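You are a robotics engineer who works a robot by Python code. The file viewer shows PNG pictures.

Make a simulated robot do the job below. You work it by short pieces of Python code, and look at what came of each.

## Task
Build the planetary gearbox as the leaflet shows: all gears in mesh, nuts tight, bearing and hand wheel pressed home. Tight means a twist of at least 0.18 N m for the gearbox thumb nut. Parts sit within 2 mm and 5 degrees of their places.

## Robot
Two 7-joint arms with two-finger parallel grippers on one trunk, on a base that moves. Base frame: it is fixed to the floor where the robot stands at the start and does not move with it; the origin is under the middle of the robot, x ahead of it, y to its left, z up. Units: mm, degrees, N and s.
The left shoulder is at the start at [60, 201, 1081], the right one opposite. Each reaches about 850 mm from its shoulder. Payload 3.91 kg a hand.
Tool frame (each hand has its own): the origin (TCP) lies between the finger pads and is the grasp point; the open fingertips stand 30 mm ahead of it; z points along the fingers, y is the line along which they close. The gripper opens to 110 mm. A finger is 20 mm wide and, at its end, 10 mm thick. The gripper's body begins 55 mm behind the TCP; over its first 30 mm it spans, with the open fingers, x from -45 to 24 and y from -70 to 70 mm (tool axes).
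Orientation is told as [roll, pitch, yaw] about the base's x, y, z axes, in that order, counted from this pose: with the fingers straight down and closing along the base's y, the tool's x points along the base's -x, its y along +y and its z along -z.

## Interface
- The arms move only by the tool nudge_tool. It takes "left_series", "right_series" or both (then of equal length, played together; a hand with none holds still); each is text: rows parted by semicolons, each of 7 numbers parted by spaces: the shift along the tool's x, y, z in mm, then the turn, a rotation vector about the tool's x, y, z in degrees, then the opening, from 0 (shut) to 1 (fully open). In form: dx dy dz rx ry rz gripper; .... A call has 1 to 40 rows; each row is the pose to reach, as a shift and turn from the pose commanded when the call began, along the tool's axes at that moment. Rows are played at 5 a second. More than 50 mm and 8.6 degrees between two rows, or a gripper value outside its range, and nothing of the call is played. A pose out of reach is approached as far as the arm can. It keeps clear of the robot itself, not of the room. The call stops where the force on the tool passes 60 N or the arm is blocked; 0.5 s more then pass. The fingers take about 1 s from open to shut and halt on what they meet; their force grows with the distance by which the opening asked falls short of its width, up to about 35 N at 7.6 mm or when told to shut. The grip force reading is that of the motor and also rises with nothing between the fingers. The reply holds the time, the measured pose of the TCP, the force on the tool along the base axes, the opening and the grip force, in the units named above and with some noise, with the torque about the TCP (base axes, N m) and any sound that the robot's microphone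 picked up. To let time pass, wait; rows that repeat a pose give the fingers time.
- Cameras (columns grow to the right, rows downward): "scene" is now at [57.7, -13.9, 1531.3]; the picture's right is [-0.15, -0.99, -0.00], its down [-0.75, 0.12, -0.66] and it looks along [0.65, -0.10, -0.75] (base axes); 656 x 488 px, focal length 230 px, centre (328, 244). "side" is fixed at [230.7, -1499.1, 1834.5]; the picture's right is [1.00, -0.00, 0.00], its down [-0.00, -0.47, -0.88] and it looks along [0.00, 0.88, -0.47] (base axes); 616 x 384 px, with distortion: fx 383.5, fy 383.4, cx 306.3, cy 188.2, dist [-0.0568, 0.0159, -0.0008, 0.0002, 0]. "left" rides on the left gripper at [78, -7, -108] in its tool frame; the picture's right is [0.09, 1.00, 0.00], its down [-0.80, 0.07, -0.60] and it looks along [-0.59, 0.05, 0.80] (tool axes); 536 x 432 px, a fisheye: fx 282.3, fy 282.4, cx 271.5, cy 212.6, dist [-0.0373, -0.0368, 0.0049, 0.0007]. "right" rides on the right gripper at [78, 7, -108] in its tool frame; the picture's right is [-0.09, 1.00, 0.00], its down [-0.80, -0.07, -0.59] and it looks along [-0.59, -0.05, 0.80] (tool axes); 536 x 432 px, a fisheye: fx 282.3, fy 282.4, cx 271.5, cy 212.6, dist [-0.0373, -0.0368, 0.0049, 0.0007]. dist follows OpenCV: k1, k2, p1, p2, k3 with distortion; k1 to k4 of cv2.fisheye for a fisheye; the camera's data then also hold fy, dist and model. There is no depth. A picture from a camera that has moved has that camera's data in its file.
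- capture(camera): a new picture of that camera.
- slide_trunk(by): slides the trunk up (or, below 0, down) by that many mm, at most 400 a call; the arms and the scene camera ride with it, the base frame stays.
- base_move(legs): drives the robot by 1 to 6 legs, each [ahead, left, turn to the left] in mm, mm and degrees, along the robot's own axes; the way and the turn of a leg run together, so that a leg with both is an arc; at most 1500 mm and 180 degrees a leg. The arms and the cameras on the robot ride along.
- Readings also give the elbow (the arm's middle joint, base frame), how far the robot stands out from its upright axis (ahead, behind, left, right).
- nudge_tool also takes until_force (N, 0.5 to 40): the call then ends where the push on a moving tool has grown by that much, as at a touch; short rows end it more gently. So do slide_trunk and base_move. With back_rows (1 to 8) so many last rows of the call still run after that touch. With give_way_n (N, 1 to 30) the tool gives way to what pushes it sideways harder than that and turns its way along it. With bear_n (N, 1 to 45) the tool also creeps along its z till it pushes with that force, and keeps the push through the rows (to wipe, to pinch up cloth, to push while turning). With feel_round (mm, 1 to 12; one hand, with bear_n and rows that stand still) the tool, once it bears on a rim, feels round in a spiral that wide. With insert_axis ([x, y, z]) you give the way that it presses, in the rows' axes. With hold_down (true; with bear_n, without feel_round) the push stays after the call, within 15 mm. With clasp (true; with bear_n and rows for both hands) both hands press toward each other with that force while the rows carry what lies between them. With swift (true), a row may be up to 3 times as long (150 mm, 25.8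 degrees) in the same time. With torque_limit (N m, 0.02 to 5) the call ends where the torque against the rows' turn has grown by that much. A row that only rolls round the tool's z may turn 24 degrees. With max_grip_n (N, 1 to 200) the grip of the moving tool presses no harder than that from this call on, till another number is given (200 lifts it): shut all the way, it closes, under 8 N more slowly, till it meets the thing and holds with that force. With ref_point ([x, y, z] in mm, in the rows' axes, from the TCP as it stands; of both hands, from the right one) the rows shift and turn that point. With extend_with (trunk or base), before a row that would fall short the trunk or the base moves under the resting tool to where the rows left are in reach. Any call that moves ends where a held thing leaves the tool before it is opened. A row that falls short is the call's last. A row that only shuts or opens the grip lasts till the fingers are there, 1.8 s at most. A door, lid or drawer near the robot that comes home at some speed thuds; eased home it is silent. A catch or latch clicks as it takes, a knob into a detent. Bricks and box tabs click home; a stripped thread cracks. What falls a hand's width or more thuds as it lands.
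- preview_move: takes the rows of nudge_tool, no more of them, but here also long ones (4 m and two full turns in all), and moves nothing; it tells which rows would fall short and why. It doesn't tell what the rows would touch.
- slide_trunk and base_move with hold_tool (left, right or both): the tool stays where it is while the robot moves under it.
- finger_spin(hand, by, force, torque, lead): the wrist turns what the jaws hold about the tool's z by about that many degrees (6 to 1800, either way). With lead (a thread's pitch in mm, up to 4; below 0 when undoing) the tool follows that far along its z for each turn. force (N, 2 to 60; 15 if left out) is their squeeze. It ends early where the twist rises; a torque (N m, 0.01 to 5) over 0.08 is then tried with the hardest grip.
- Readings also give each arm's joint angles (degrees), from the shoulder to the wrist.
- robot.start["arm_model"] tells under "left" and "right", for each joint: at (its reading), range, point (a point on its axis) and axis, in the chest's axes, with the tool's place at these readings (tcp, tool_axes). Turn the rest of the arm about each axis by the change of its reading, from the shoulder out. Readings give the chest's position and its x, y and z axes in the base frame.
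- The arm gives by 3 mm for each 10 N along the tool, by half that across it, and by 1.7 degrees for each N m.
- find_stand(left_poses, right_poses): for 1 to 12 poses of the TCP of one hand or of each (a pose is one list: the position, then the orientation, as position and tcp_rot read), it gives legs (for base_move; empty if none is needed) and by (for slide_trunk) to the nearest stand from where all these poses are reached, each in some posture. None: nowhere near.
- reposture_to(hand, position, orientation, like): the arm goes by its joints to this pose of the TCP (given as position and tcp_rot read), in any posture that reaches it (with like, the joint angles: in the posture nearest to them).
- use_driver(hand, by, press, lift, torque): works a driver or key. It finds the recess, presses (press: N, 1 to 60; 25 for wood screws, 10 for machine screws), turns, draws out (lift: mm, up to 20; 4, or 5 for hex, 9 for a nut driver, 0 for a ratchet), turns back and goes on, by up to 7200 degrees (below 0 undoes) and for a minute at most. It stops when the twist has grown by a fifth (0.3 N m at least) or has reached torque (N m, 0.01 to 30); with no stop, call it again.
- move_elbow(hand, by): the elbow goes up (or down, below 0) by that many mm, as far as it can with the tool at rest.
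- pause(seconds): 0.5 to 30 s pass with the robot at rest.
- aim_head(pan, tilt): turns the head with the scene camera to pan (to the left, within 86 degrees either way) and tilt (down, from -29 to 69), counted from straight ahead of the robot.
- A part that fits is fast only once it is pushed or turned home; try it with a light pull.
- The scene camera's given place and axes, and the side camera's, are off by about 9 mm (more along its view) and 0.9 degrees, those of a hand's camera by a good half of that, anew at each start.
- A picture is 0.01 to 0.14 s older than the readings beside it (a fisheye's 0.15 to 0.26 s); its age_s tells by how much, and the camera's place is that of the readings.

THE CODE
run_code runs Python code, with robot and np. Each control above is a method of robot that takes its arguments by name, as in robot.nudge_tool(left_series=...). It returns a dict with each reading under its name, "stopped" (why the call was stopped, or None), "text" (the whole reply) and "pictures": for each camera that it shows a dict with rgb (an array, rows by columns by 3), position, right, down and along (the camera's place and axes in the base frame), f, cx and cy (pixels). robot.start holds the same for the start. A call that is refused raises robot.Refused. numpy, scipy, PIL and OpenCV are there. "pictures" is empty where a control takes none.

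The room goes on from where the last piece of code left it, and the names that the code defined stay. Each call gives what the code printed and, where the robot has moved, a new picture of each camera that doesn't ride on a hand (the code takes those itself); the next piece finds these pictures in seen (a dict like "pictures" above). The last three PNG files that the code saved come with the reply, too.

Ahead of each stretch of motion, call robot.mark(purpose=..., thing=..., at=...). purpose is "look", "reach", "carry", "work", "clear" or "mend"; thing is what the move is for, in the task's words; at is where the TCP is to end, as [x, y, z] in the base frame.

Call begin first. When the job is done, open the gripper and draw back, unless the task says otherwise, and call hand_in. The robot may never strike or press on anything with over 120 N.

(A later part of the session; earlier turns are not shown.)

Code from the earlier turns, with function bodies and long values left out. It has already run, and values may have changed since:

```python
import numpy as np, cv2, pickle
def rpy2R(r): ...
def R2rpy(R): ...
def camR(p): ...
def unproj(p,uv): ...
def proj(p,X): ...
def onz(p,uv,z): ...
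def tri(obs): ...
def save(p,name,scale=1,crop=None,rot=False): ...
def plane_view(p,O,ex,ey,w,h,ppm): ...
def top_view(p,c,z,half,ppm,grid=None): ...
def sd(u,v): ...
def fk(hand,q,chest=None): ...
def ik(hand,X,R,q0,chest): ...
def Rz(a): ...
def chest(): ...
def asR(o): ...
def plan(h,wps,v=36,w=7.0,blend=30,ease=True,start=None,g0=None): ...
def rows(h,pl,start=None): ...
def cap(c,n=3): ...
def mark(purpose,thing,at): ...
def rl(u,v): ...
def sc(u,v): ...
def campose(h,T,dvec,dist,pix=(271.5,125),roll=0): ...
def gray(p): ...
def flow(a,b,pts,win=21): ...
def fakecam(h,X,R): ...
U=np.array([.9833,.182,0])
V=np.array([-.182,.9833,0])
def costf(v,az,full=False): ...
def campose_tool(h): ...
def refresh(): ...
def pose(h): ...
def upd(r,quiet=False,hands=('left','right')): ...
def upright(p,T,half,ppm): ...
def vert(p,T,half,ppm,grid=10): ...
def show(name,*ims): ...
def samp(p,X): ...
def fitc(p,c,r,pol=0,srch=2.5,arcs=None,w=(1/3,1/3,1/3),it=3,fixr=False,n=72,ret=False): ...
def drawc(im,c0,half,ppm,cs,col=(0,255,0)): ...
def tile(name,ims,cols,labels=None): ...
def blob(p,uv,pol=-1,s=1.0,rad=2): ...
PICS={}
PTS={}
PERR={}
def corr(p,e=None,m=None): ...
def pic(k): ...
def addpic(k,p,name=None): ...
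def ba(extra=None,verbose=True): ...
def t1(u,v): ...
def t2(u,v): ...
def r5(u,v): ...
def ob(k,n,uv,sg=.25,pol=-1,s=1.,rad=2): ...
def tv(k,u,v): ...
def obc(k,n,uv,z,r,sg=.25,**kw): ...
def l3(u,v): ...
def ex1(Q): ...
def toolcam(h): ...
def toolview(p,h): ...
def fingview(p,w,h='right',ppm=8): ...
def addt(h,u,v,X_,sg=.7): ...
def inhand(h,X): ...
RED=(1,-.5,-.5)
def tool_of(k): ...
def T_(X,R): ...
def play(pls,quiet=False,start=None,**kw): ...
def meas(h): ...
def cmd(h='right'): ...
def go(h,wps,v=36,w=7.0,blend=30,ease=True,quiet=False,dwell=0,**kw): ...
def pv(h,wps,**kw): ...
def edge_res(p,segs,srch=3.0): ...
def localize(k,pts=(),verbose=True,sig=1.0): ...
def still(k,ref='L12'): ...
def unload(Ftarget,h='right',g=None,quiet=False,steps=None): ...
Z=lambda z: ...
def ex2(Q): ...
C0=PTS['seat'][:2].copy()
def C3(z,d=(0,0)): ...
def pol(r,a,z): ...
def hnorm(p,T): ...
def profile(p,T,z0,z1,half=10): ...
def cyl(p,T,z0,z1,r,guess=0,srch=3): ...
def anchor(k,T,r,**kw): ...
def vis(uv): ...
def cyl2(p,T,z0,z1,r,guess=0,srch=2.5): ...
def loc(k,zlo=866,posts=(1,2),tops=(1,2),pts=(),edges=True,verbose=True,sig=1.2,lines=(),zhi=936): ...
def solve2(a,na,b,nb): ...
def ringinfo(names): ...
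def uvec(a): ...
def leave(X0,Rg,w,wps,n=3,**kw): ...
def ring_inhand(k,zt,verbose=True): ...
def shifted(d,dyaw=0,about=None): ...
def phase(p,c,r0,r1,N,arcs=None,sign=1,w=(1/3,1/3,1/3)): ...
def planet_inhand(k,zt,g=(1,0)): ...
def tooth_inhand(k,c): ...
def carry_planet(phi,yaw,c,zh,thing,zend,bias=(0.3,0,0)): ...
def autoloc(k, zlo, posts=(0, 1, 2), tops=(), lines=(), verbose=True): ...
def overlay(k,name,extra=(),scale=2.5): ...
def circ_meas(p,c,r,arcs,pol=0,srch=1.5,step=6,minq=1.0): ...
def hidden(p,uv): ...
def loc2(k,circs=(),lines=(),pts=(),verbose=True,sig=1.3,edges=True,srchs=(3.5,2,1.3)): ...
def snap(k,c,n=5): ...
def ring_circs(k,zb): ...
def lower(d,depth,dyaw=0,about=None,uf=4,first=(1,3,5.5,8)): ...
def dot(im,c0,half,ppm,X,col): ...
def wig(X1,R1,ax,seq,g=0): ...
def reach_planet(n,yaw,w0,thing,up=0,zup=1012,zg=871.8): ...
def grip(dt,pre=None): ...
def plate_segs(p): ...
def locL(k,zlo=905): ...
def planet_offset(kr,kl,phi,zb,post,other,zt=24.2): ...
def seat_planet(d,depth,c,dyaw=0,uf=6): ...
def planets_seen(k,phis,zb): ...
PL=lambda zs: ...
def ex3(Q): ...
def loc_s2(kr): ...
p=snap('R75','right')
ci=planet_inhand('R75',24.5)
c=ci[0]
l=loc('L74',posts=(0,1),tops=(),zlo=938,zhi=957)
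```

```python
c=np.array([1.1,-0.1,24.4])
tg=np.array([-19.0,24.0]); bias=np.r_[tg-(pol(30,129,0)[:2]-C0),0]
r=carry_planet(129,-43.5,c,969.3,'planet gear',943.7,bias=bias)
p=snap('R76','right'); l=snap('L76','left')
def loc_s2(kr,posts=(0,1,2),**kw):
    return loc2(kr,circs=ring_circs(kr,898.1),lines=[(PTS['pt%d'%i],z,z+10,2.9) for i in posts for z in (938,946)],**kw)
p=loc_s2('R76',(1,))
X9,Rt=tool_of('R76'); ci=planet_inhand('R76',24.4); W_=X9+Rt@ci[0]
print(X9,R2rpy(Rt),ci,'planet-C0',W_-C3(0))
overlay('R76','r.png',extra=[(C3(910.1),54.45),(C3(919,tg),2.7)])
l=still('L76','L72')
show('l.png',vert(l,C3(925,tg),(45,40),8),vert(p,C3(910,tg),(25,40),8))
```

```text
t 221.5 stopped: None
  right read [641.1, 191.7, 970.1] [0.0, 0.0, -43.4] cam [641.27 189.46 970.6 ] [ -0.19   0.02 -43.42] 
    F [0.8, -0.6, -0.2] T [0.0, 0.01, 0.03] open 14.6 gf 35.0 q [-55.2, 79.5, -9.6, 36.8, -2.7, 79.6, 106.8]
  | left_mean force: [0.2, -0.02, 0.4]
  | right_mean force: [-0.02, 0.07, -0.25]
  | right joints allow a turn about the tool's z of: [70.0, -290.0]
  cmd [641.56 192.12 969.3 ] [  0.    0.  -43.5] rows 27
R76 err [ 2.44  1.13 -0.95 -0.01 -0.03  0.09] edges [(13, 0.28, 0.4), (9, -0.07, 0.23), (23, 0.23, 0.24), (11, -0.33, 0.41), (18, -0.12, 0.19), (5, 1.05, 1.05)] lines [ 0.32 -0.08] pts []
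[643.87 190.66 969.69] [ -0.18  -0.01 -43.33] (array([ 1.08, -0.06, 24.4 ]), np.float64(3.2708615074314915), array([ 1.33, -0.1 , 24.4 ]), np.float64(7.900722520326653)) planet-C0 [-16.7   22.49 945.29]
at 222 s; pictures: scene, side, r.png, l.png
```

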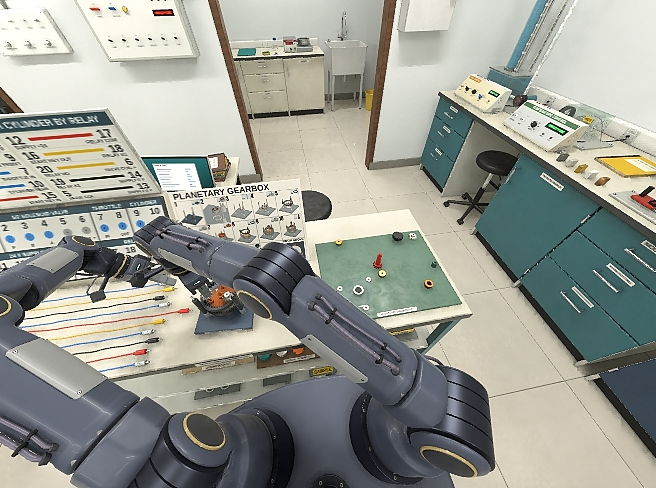

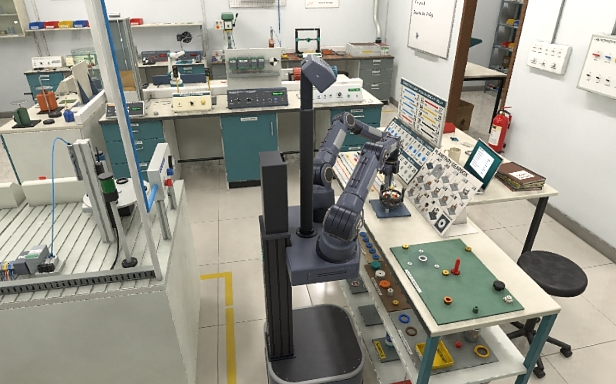

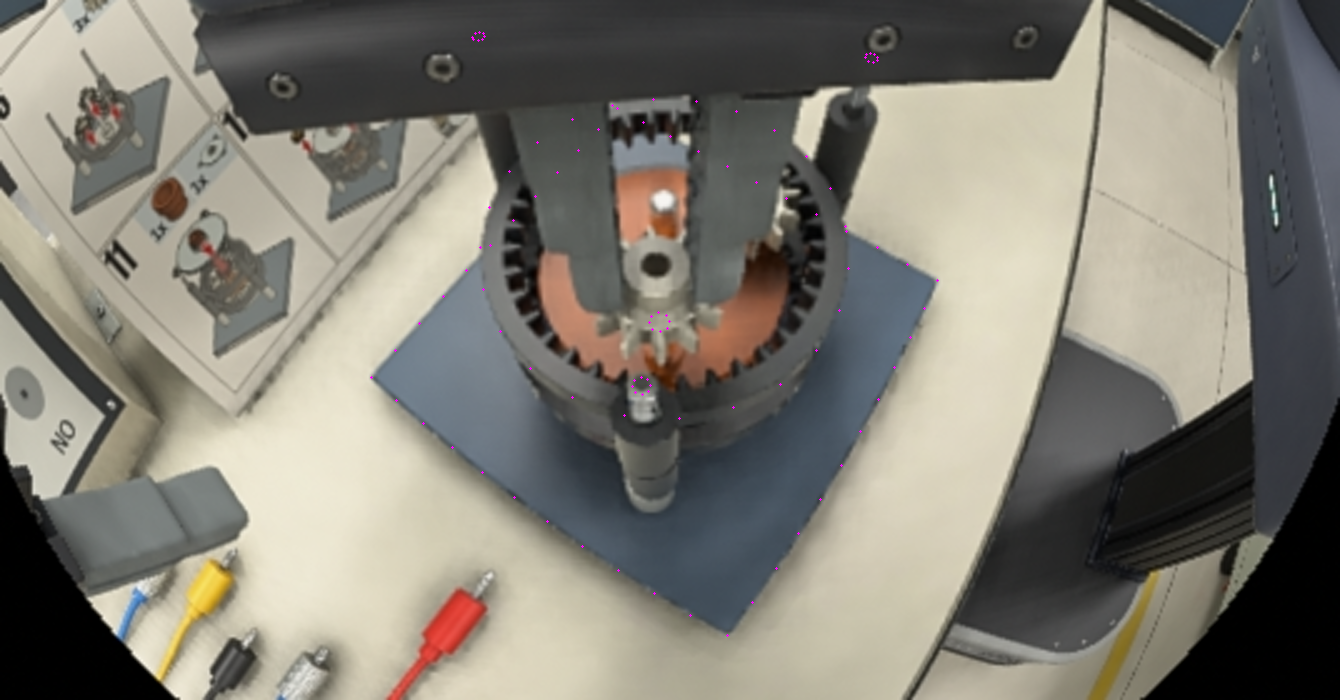

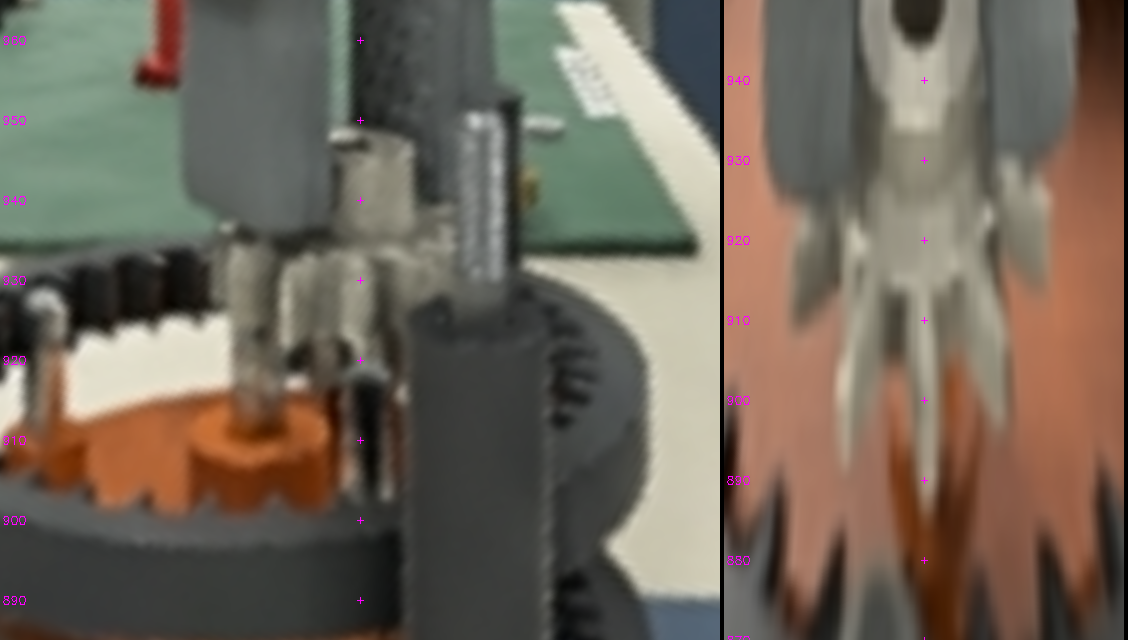

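```python
r=seat_planet(np.array([-2.6,-0.1]),25.9,c,dyaw=-1.5)
p=snap('R77','right'); l=snap('L77','left')
print(planet_inhand('R77',24.4))
save(p,'r.png',2.5,(0,0,536,280),rot=True)
show('l.png',vert(still('L77','L72'),C3(915,tg),(60,40),7))
```

```text
t 224.2 stopped: None
  right read [639.3, 190.2, 944.6] [-0.1, -0.3, -45.0] cam [638.66 188.75 942.15] [ -0.28  -0.38 -45.08] 
    F [0.0, 0.6, 0.1] T [0.0, 0.02, -0.03] open 14.6 gf 35.5 q [-55.2, 80.9, -10.0, 39.2, -2.6, 76.0, 108.7]
  | right joints allow a turn about the tool's z of: [70.0, -290.0]
  cmd [638.94 192.   943.4 ] [  0.   0. -45.] rows 12
  went down 27.0
(array([ 1.57,  0.1 , 24.4 ]), np.float64(3.5592085342442563), array([ 1.24, -0.15, 24.4 ]), np.float64(7.925538987746983))
at 224 s; pictures: scene, side, r.png, l.png
```

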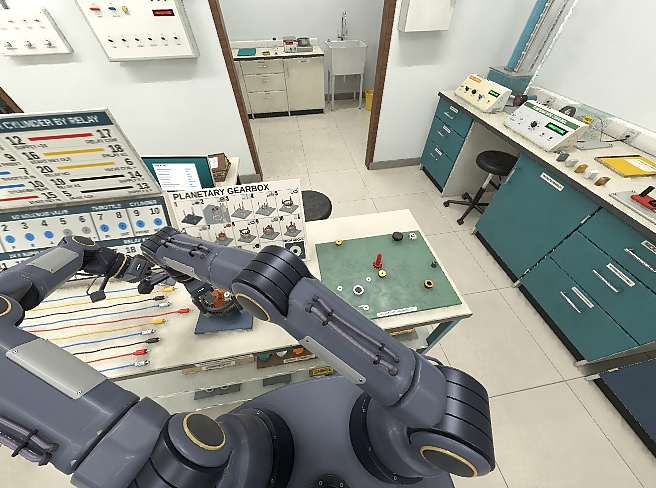

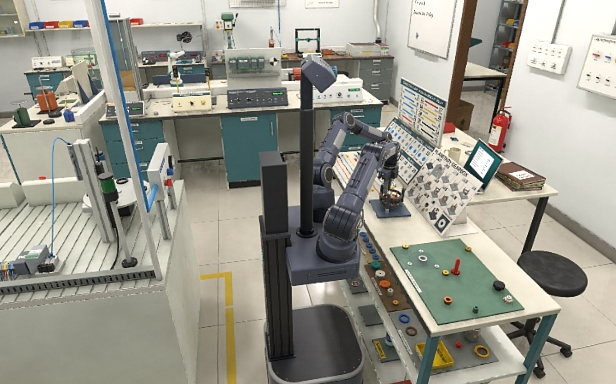

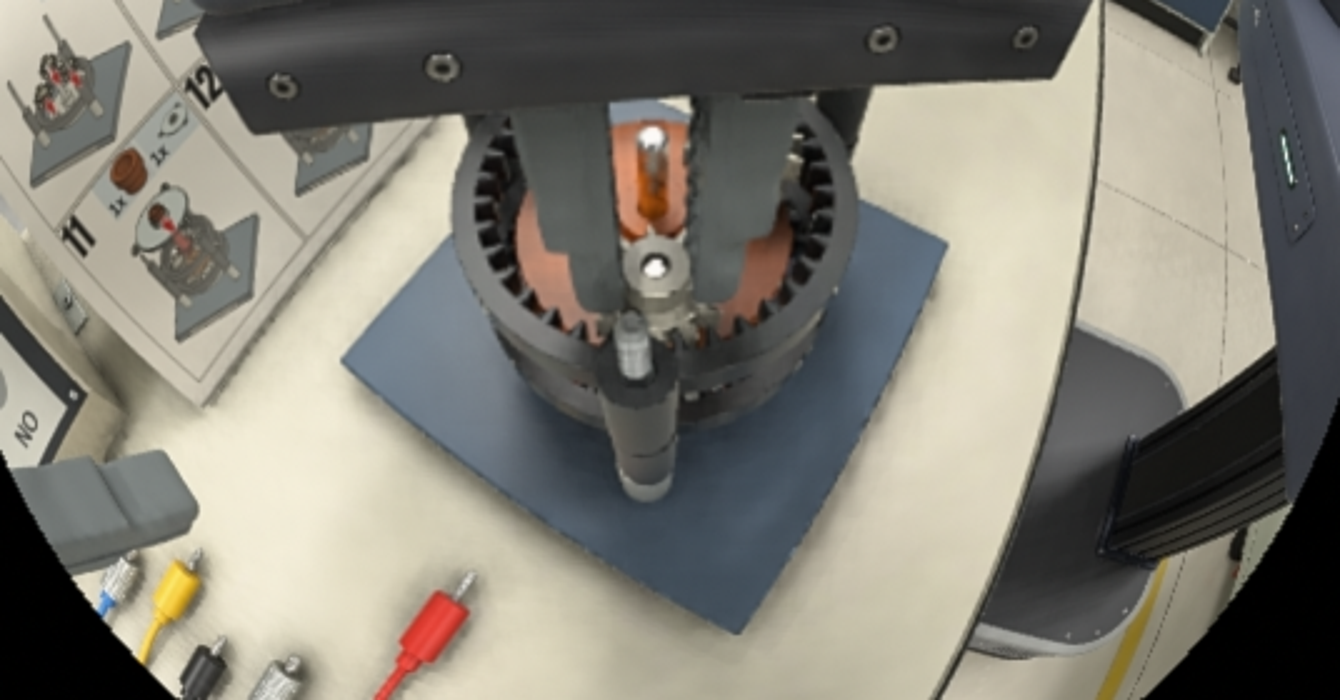

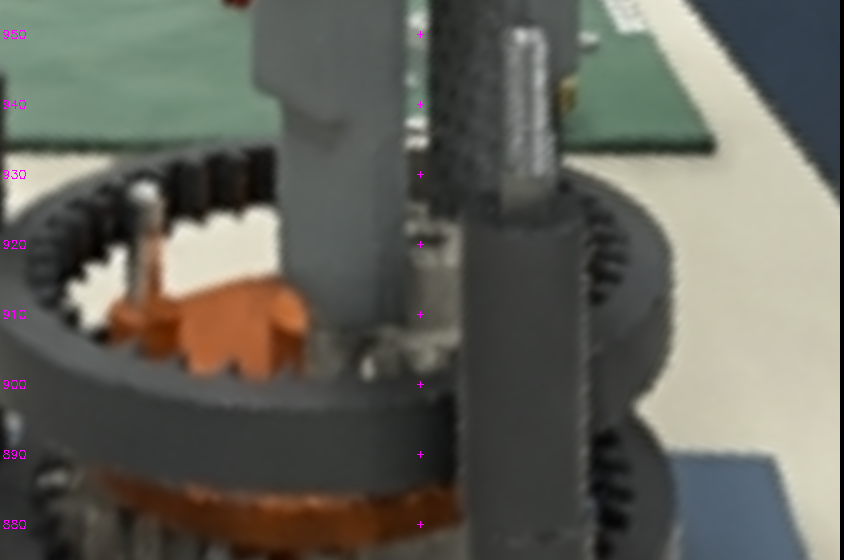

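```python
r=reach_planet('pl6',15.2,22,'planet gear',zg=871)
p=snap('R78','right'); l=snap('L78','left')
ci=planet_inhand('R78',24.7); print(ci); print(tooth_inhand('R78',ci[0]))
save(p,'r.png',2.5,(0,0,536,280),rot=True)
l=still('L78','L72')
show('l.png',vert(l,C3(915),(65,40),8))
for nm,d,z0,z1,r_ in [('pin0',(29.5,5.5),904,915,2.7),('shaft',(0,0),908,922,3.8),('post1',PTS['pt1'][:2]-C0,942,954,2.9),('post0',PTS['pt0'][:2]-C0,942,954,2.9)]: 
    cc=cyl2(l,C3(912,d),z0,z1,r_); print(nm,cc[:3])
```

```text
t 231.1 stopped: None
  right read [965.6, -492.6, 872.8] [0.1, 0.1, 15.0] cam [ 965.82 -493.99  872.01] [-0.16  0.01 14.99] 
    F [-0.1, -0.8, 0.8] T [-0.01, 0.01, 0.02] open 29.6 gf 0.1 q [21.2, 65.8, -3.8, 34.5, -15.7, 72.5, -23.2]
  | left_mean force: [0.03, 0.09, -0.08]
  | right_mean force: [0.46, -0.11, 0.17]
  | right joints allow a turn about the tool's z of: [210.0, -150.0]
  cmd [ 966.02 -490.39  871.  ] [ 0.   0.  15.2] rows 29
(array([-0.86,  1.57, 24.7 ]), np.float64(3.2231705326704145), array([-0.83,  1.47, 24.7 ]), np.float64(7.792290259596576))
(29.0, array([ 1.1, 29.6, 26. ,  0.2, 28.3, 29.2]), array([12.1, 17.1, 13.6,  5.6,  6.2,  8.9]))
pin0 (np.float64(-0.6999999999999984), np.float64(2.5), array([-0.93, -0.36,  0.  ]))
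shaft (np.float64(2.3000000000000043), np.float64(3.5), array([-0.97, -0.25,  0.  ]))
post1 (np.float64(0.24000000000000243), np.float64(2.7499999999999996), array([-0.99, -0.12,  0.  ]))
post0 (np.float64(-0.15999999999999792), np.float64(2.65), array([-0.88, -0.47,  0.  ]))
at 231 s; pictures: scene, side, r.png, l.png
```

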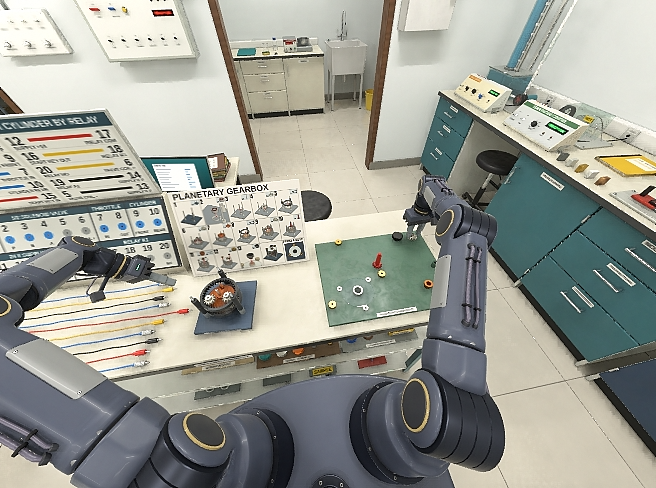

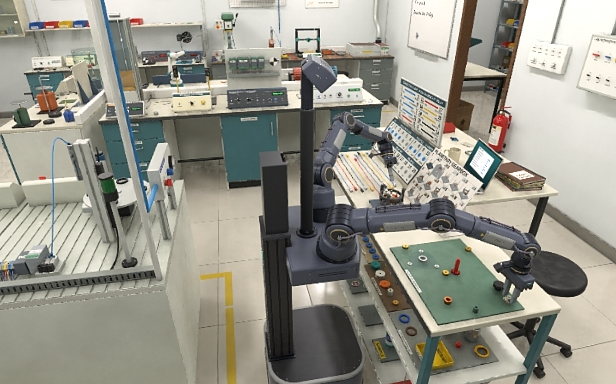

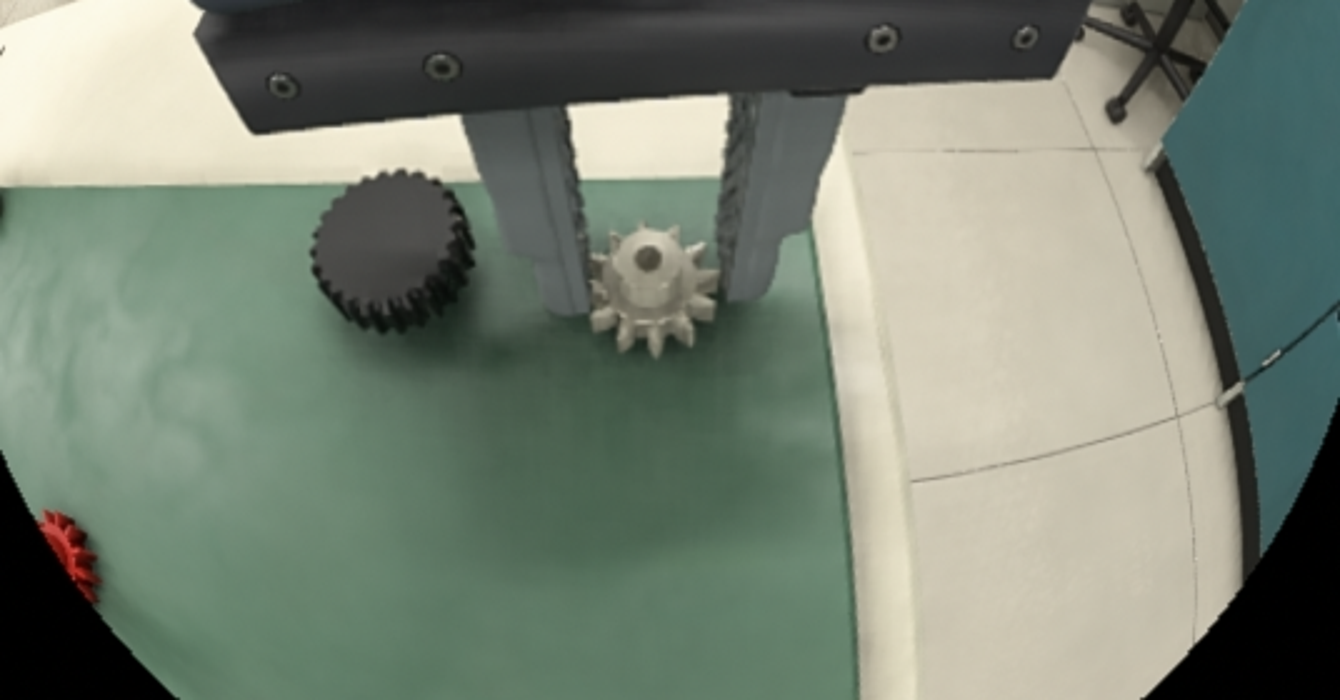

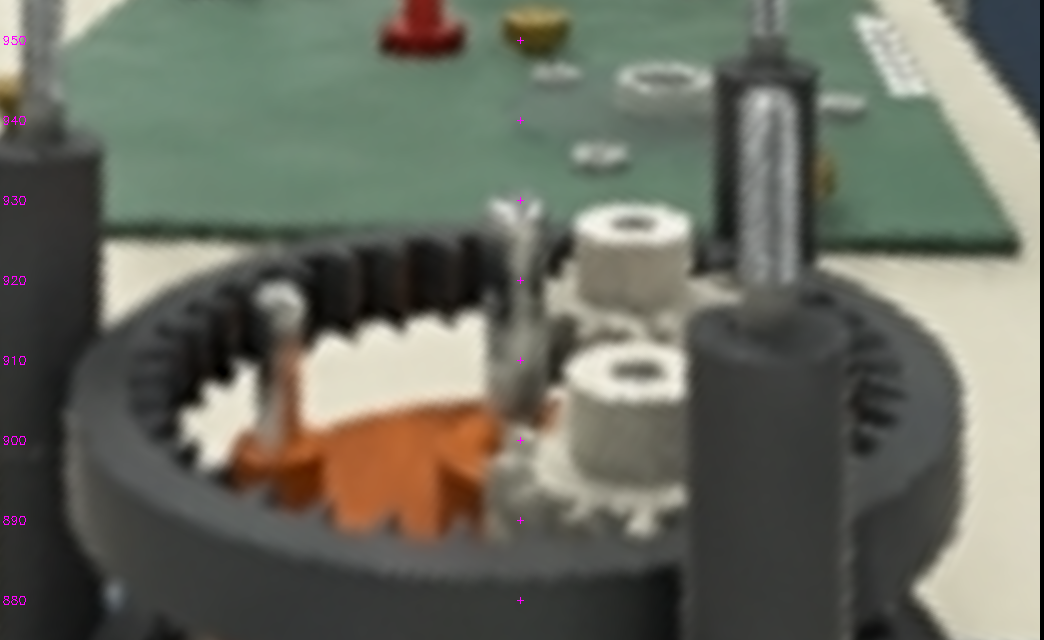

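```python
r=grip([-2.2,1.5,1.2])
p=snap('R79','right')
ci=planet_inhand('R79',24.5); print(ci); c=ci[0]; print(tooth_inhand('R79',c), meas('right')[0])
save(p,'r.png',2.5,(0,0,536,280),rot=True)
```

```text
t 232.2 stopped: None
  right read [966.8, -489.6, 871.2] [0.1, 0.1, 15.0] cam [ 966.42 -490.79  870.64] [-0.11  0.2  15.07] 
    F [0.0, -0.1, -0.3] T [-0.02, 0.03, -0.02] open 14.5 gf 35.1 q [21.1, 66.3, -3.8, 33.9, -15.7, 72.7, -23.1]
  | left_mean force: [-0.07, -0.27, 0.33]
  | right_mean force: [-0.02, 0.48, -0.05]
  | right joints allow a turn about the tool's z of: [200.0, -150.0]
  cmd [ 967.75 -488.36  869.8 ] [ 0.   0.  15.2] rows 3
(array([ 0.74,  0.13, 24.5 ]), np.float64(3.1966313473748404), array([ 0.86, -1.1 , 24.5 ]), np.float64(8.940801480040525))
(29.13, array([ 0.1, 29.7, 26.9, 13. , 29.2, 28.3]), array([20.8, 23.3, 11.9,  9.9, 17.3, 25.7])) [ 966.61 -490.19  870.92]
at 232 s; pictures: scene, side, r.png
```

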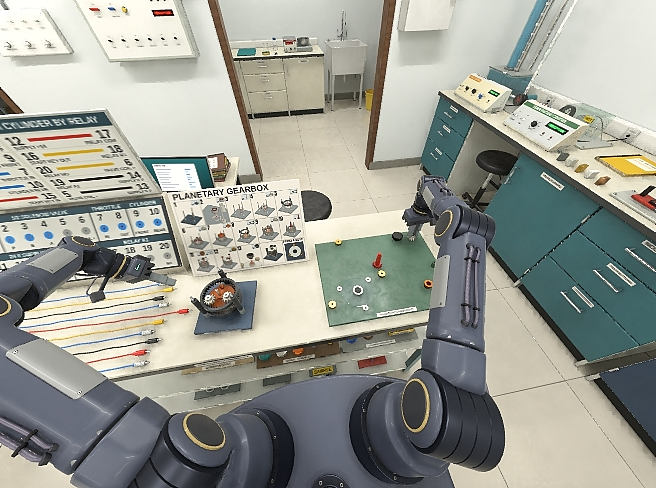

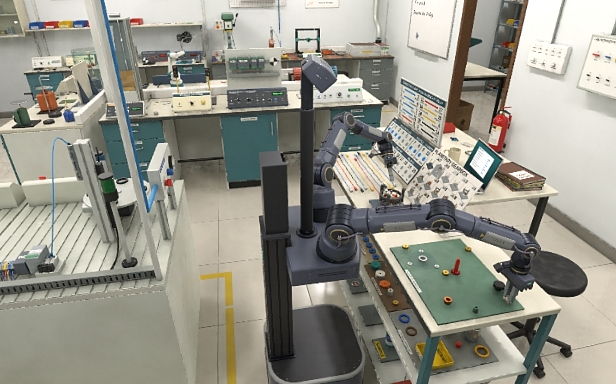

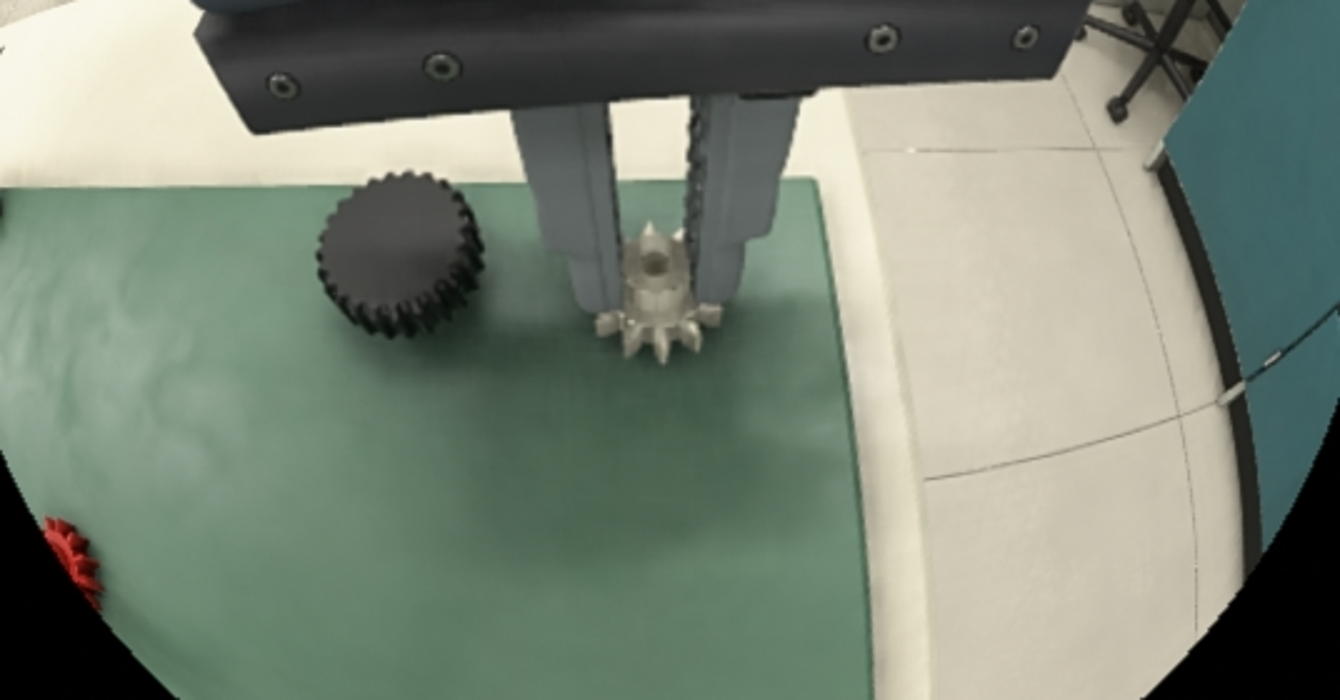

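```python
print(U,V,[k for k in PTS])
s=snap('S80','scene'); sd_=snap('D80','side')
save(s,'s.png',3,(140,160,460,340)); save(sd_,'d.png',4,(350,120,560,330))
for nm,uv in [('leaflet bottom right',(309,260)),('bottom left',(191,279))]:
    X=onz(s,np.array([uv]),825)[0]; print(nm,X,X@U,X@V)
print('C0',C3(0)@U,C3(0)@V)
```

```text
[0.98 0.18 0.  ] [-0.18  0.98  0.  ] ['nut1', 'nut2', 'earA', 'earB', 'earC', 'rA1', 'rA2', 'rB2', 'pl1', 'carW', 'carO', 'matNL', 'matNR', 'rA3', 'nut3', 'brg', 'matFL', 'seat', 'sp0', 'sp2', 'cFR', 'sp1', 'cFL', 'cNL', 'cNR', 'pt2', 'pt0', 'pt1', 'shT', 'rB1', 'rB3', 'pl3', 'bush', 'hold', 'pl2', 'pl4', 'redT', 'knob', 'lid', 'pl5', 'pl6']
leaflet bottom right [847.91 -82.58 825.  ] 818.7167235994181 -235.52120317542017
bottom left [759.42 332.36 825.  ] 807.2231132069319 188.5994370195221
C0 679.3953412677356 45.919689965475015
at 232 s; pictures: s.png, d.png
```

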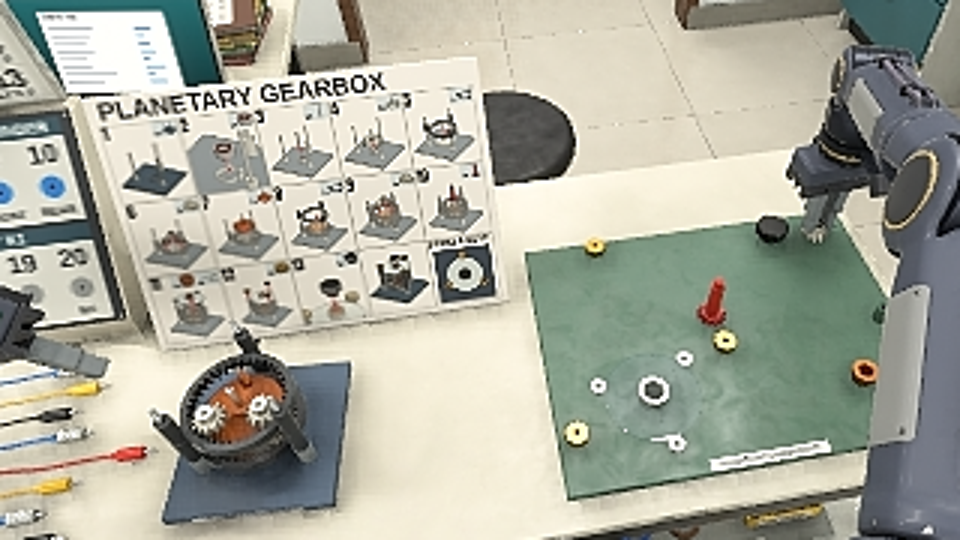

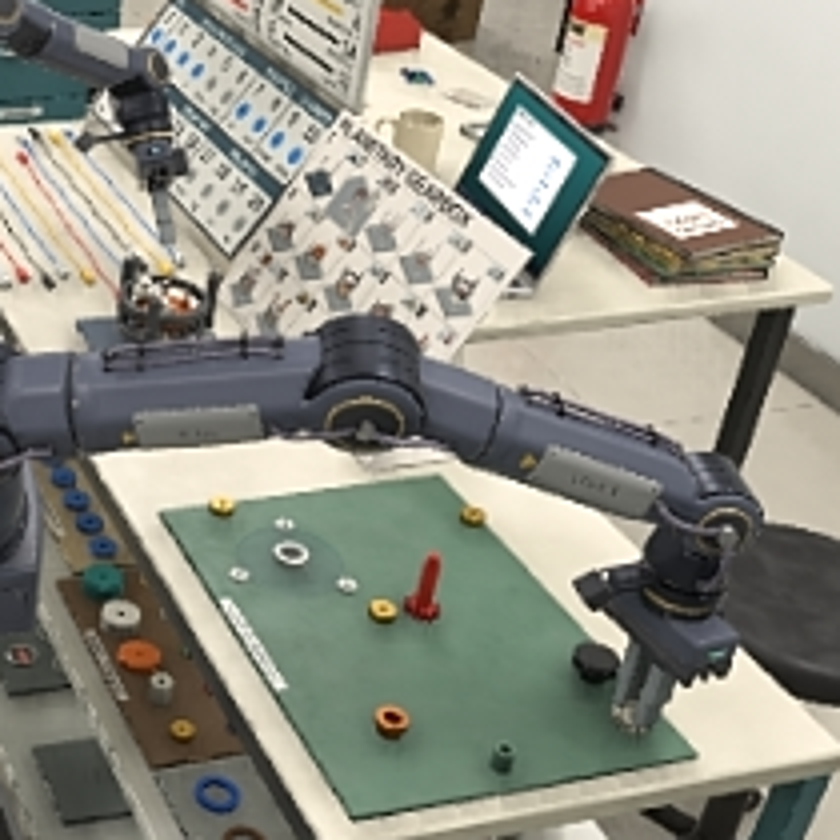

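```python
c=np.array([0.75,0.05,24.5])
tg=np.array([29.9,5.7]); bias=np.r_[tg-(pol(30,11,0)[:2]-C0),0]+[-0.8,0.5,0]
r=carry_planet(11,13.3,c,969.3,'planet gear',943.7,bias=bias)
p=snap('R81','right'); l=snap('L81','left')
p=loc_s2('R81',(1,2))
X9,Rt=tool_of('R81'); ci=planet_inhand('R81',24.5); W_=X9+Rt@ci[0]
print(X9,R2rpy(Rt),ci,'planet-C0',W_-C3(0))
overlay('R81','r.png',extra=[(C3(910.1),54.45),(C3(919,tg),2.7)])
l=still('L81','L72')
show('l.png',vert(l,C3(925,tg),(45,40),8),vert(p,C3(910,tg),(25,40),8))
```

```text
t 238.1 stopped: None
  right read [689.0, 172.2, 970.8] [0.1, 0.1, 13.3] cam [689.51 171.8  970.07] [ 0.07  0.09 13.36] 
    F [0.8, -0.4, -0.8] T [0.0, 0.0, -0.01] open 14.5 gf 35.2 q [-47.5, 80.4, 0.5, 32.6, -13.8, 82.1, 48.6]
  | left_mean force: [0.0, 0.17, 0.16]
  | right_mean force: [-0.18, 0.15, -0.1]
  | right joints allow a turn about the tool's z of: [130.0, -230.0]
  cmd [689.53 175.13 969.3 ] [ 0.   0.  13.3] rows 26
R81 err [ 0.09  1.71 -1.16 -0.1  -0.04 -0.  ] edges [(10, 0.08, 0.25), (20, -0.14, 0.2), (10, 0.23, 0.23), (21, -0.08, 0.23), (9, -0.12, 0.7)] lines [ 0.02  0.41 -1.15  1.28] pts []
[689.69 173.3  968.95] [-0.04  0.07 13.36] (array([ 0.74, -0.13, 24.5 ]), np.float64(3.1522106870877793), array([ 0.88, -0.67, 24.5 ]), np.float64(8.818488426096447)) planet-C0 [ 29.29   4.17 944.45]
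at 238 s; pictures: scene, side, r.png, l.png
```

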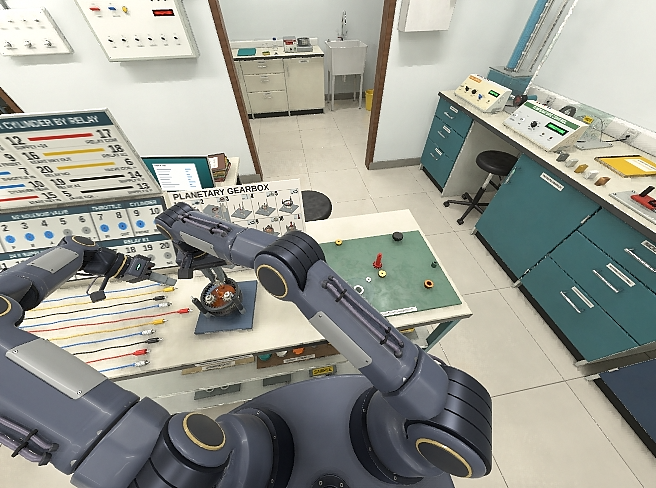

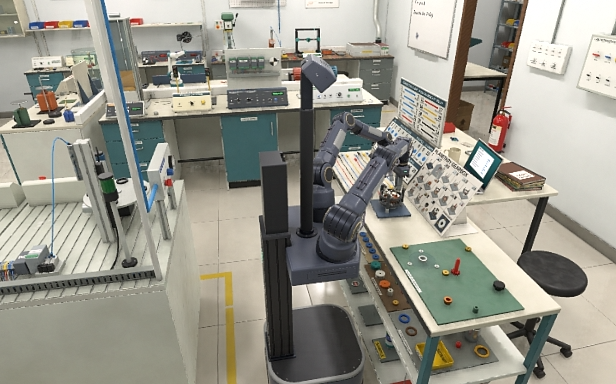

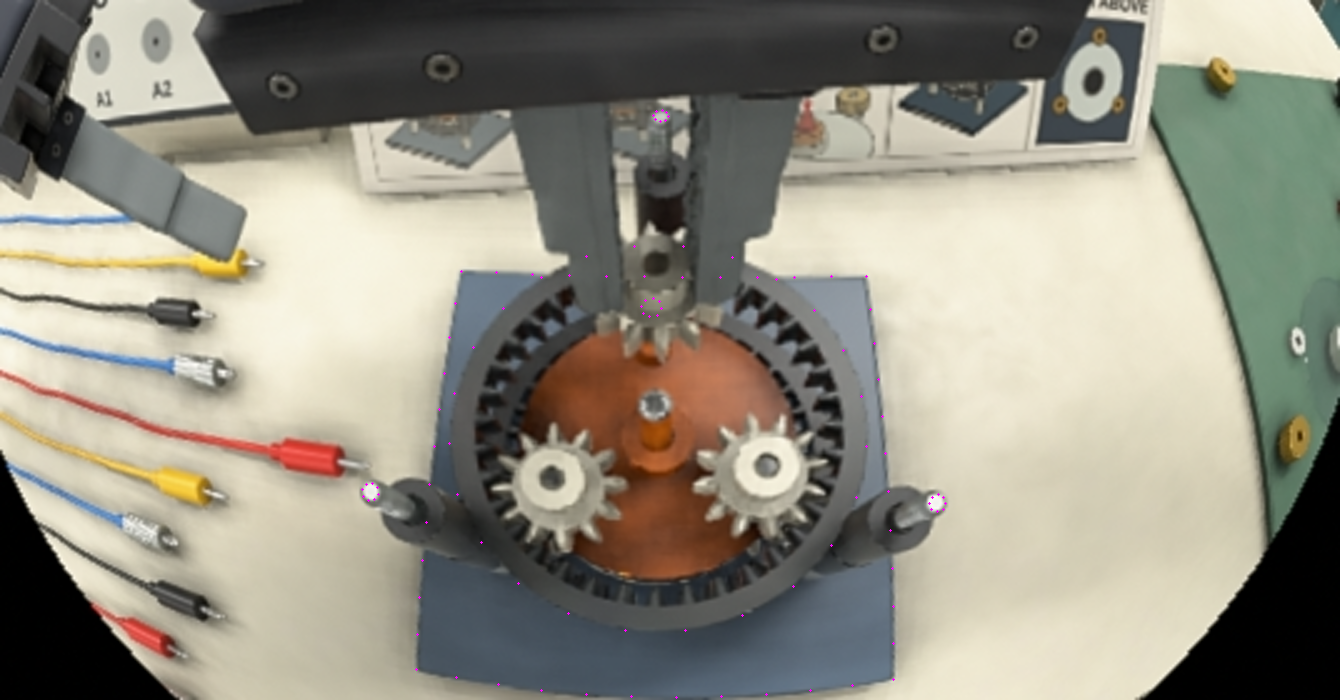

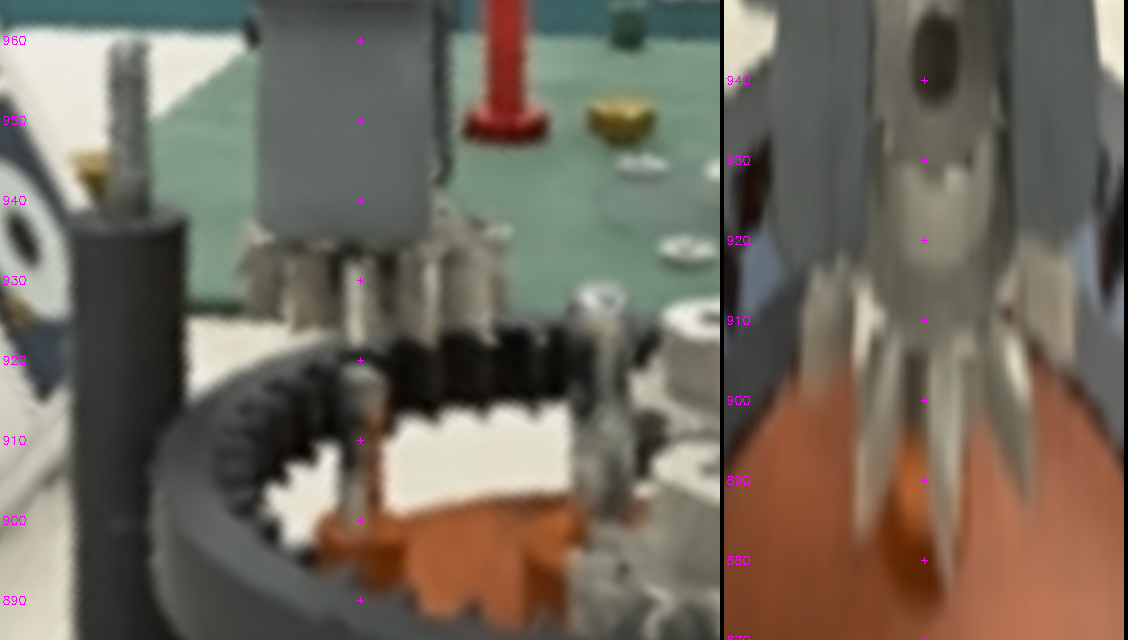

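```python
p=loc2('R81',circs=ring_circs('R81',898.1),pts=[(PTS['pt%d'%i],blob(PICS['R81'],proj(pic('R81'),PTS['pt%d'%i])[0],1,1.5,3),.5) for i in range(3)])
X9,Rt=tool_of('R81'); W_=X9+Rt@ci[0]; print('planet',W_-C3(0))
cs=planets_seen('R81',[130.5,251],898.1)
for cc in cs: print(fitc(p,cc,3.2,1,1.2))
print('shaft',fitc(p,C3(929.5,(1,1)),3.7,0,1.5)[0]-C3(0),'hub',fitc(p,C3(899.3,(1,1)),10,0,1.5))
print('disc',fitc(p,C3(889.2,(1,1)),41,-1,2,w=RED,arcs=[(20,80),(160,200),(290,345)]))
Z0=top_view(p,C0,919.4,60,7); Z1=top_view(p,C0,909.5,60,7)
show('t.png',drawc(Z0,C0,60,7,[(cc,8) for cc in cs]),Z1)
```

```text
R81 err [ 0.18  1.73 -0.96 -0.1  -0.02 -0.03] edges [(10, 0.13, 0.31), (20, -0.05, 0.14), (9, 0.22, 0.22), (21, -0.01, 0.15), (10, -0.07, 0.32)] lines [] pts [[-0.2, 0.4], [0.5, -0.2], [-1.5, -0.1]]
planet [ 29.32   4.15 944.61]
130.5 [-19.29  22.36] 7.74 r 29.53 az 130.79 teeth (14.27, array([14.7, 13.7, 14.2, 14.4]), array([28. , 24.3, 26.7, 21.6]))
251 [ -8.95 -27.69] 7.85 r 29.10 az 252.09 teeth (15.71, array([14.2, 16.3, 16.2, 15.4]), array([20.3, 36.3, 28.9, 24.1]))
(array([640.5 , 191.16, 919.4 ]), np.float64(3.1107493634807213), np.float64(0.08064871841763285))
(array([650.68, 141.06, 919.4 ]), np.float64(3.1981453302051945), np.float64(0.05419401310368118))
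shaft [ -0.29   0.81 929.5 ] hub (array([660.33, 168.65, 899.3 ]), np.float64(9.94370633260221), np.float64(0.12442805780386323))
disc (array([660.19, 168.73, 889.2 ]), np.float64(39.68926732823485), np.float64(0.23926351942935176))
at 238 s; pictures: t.png
```

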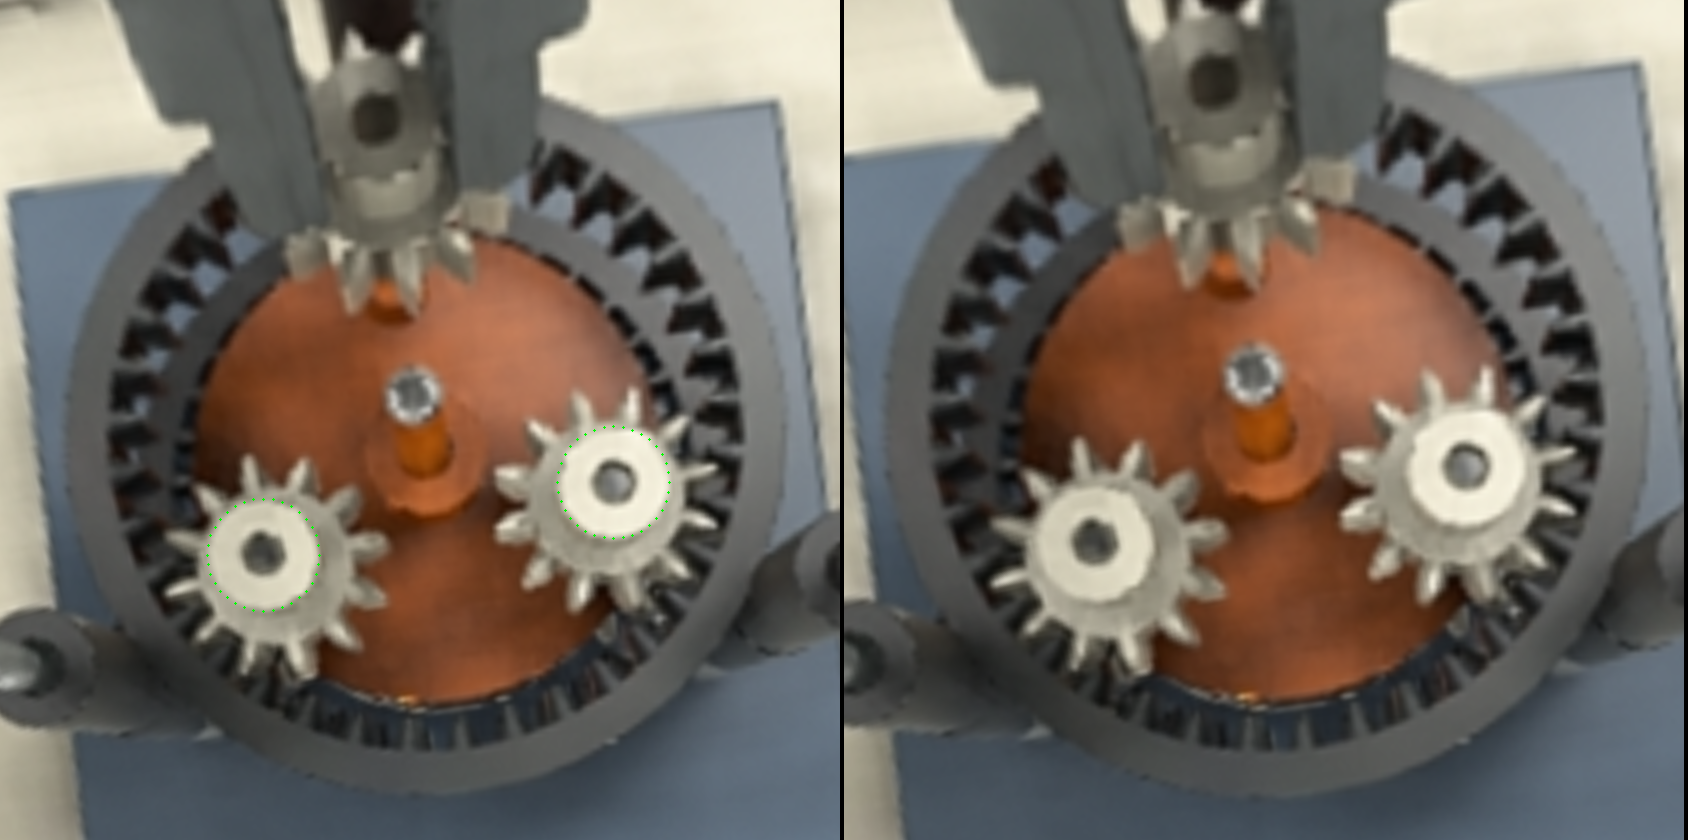

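```python
r=seat_planet(np.array([0.55,2.0]),25.3,c,dyaw=-1.3)
p=snap('R82','right'); l=snap('L82','left')
print(planet_inhand('R82',24.5))
save(p,'r.png',2.5,(0,0,536,280),rot=True)
show('l.png',vert(still('L82','L72'),C3(915,tg),(60,40),7))
```

```text
t 240.7 stopped: None
  right read [691.6, 175.9, 944.3] [-0.2, 0.2, 11.9] cam [691.29 174.31 944.29] [-0.46  0.13 12.02] 
    F [-1.1, -0.4, -0.2] T [0.0, 0.06, 0.02] open 14.5 gf 34.6 q [-47.2, 83.4, 0.1, 31.3, -13.8, 80.7, 49.7]
  | right joints allow a turn about the tool's z of: [130.0, -230.0]
  cmd [690.08 177.11 944.  ] [ 0.  0. 12.] rows 12
  went down 26.1
(array([ 0.14, -0.12, 24.5 ]), np.float64(2.953813659176675), array([ 0.76, -0.73, 24.5 ]), np.float64(8.510632362258173))
at 241 s; pictures: scene, side, r.png, l.png
```

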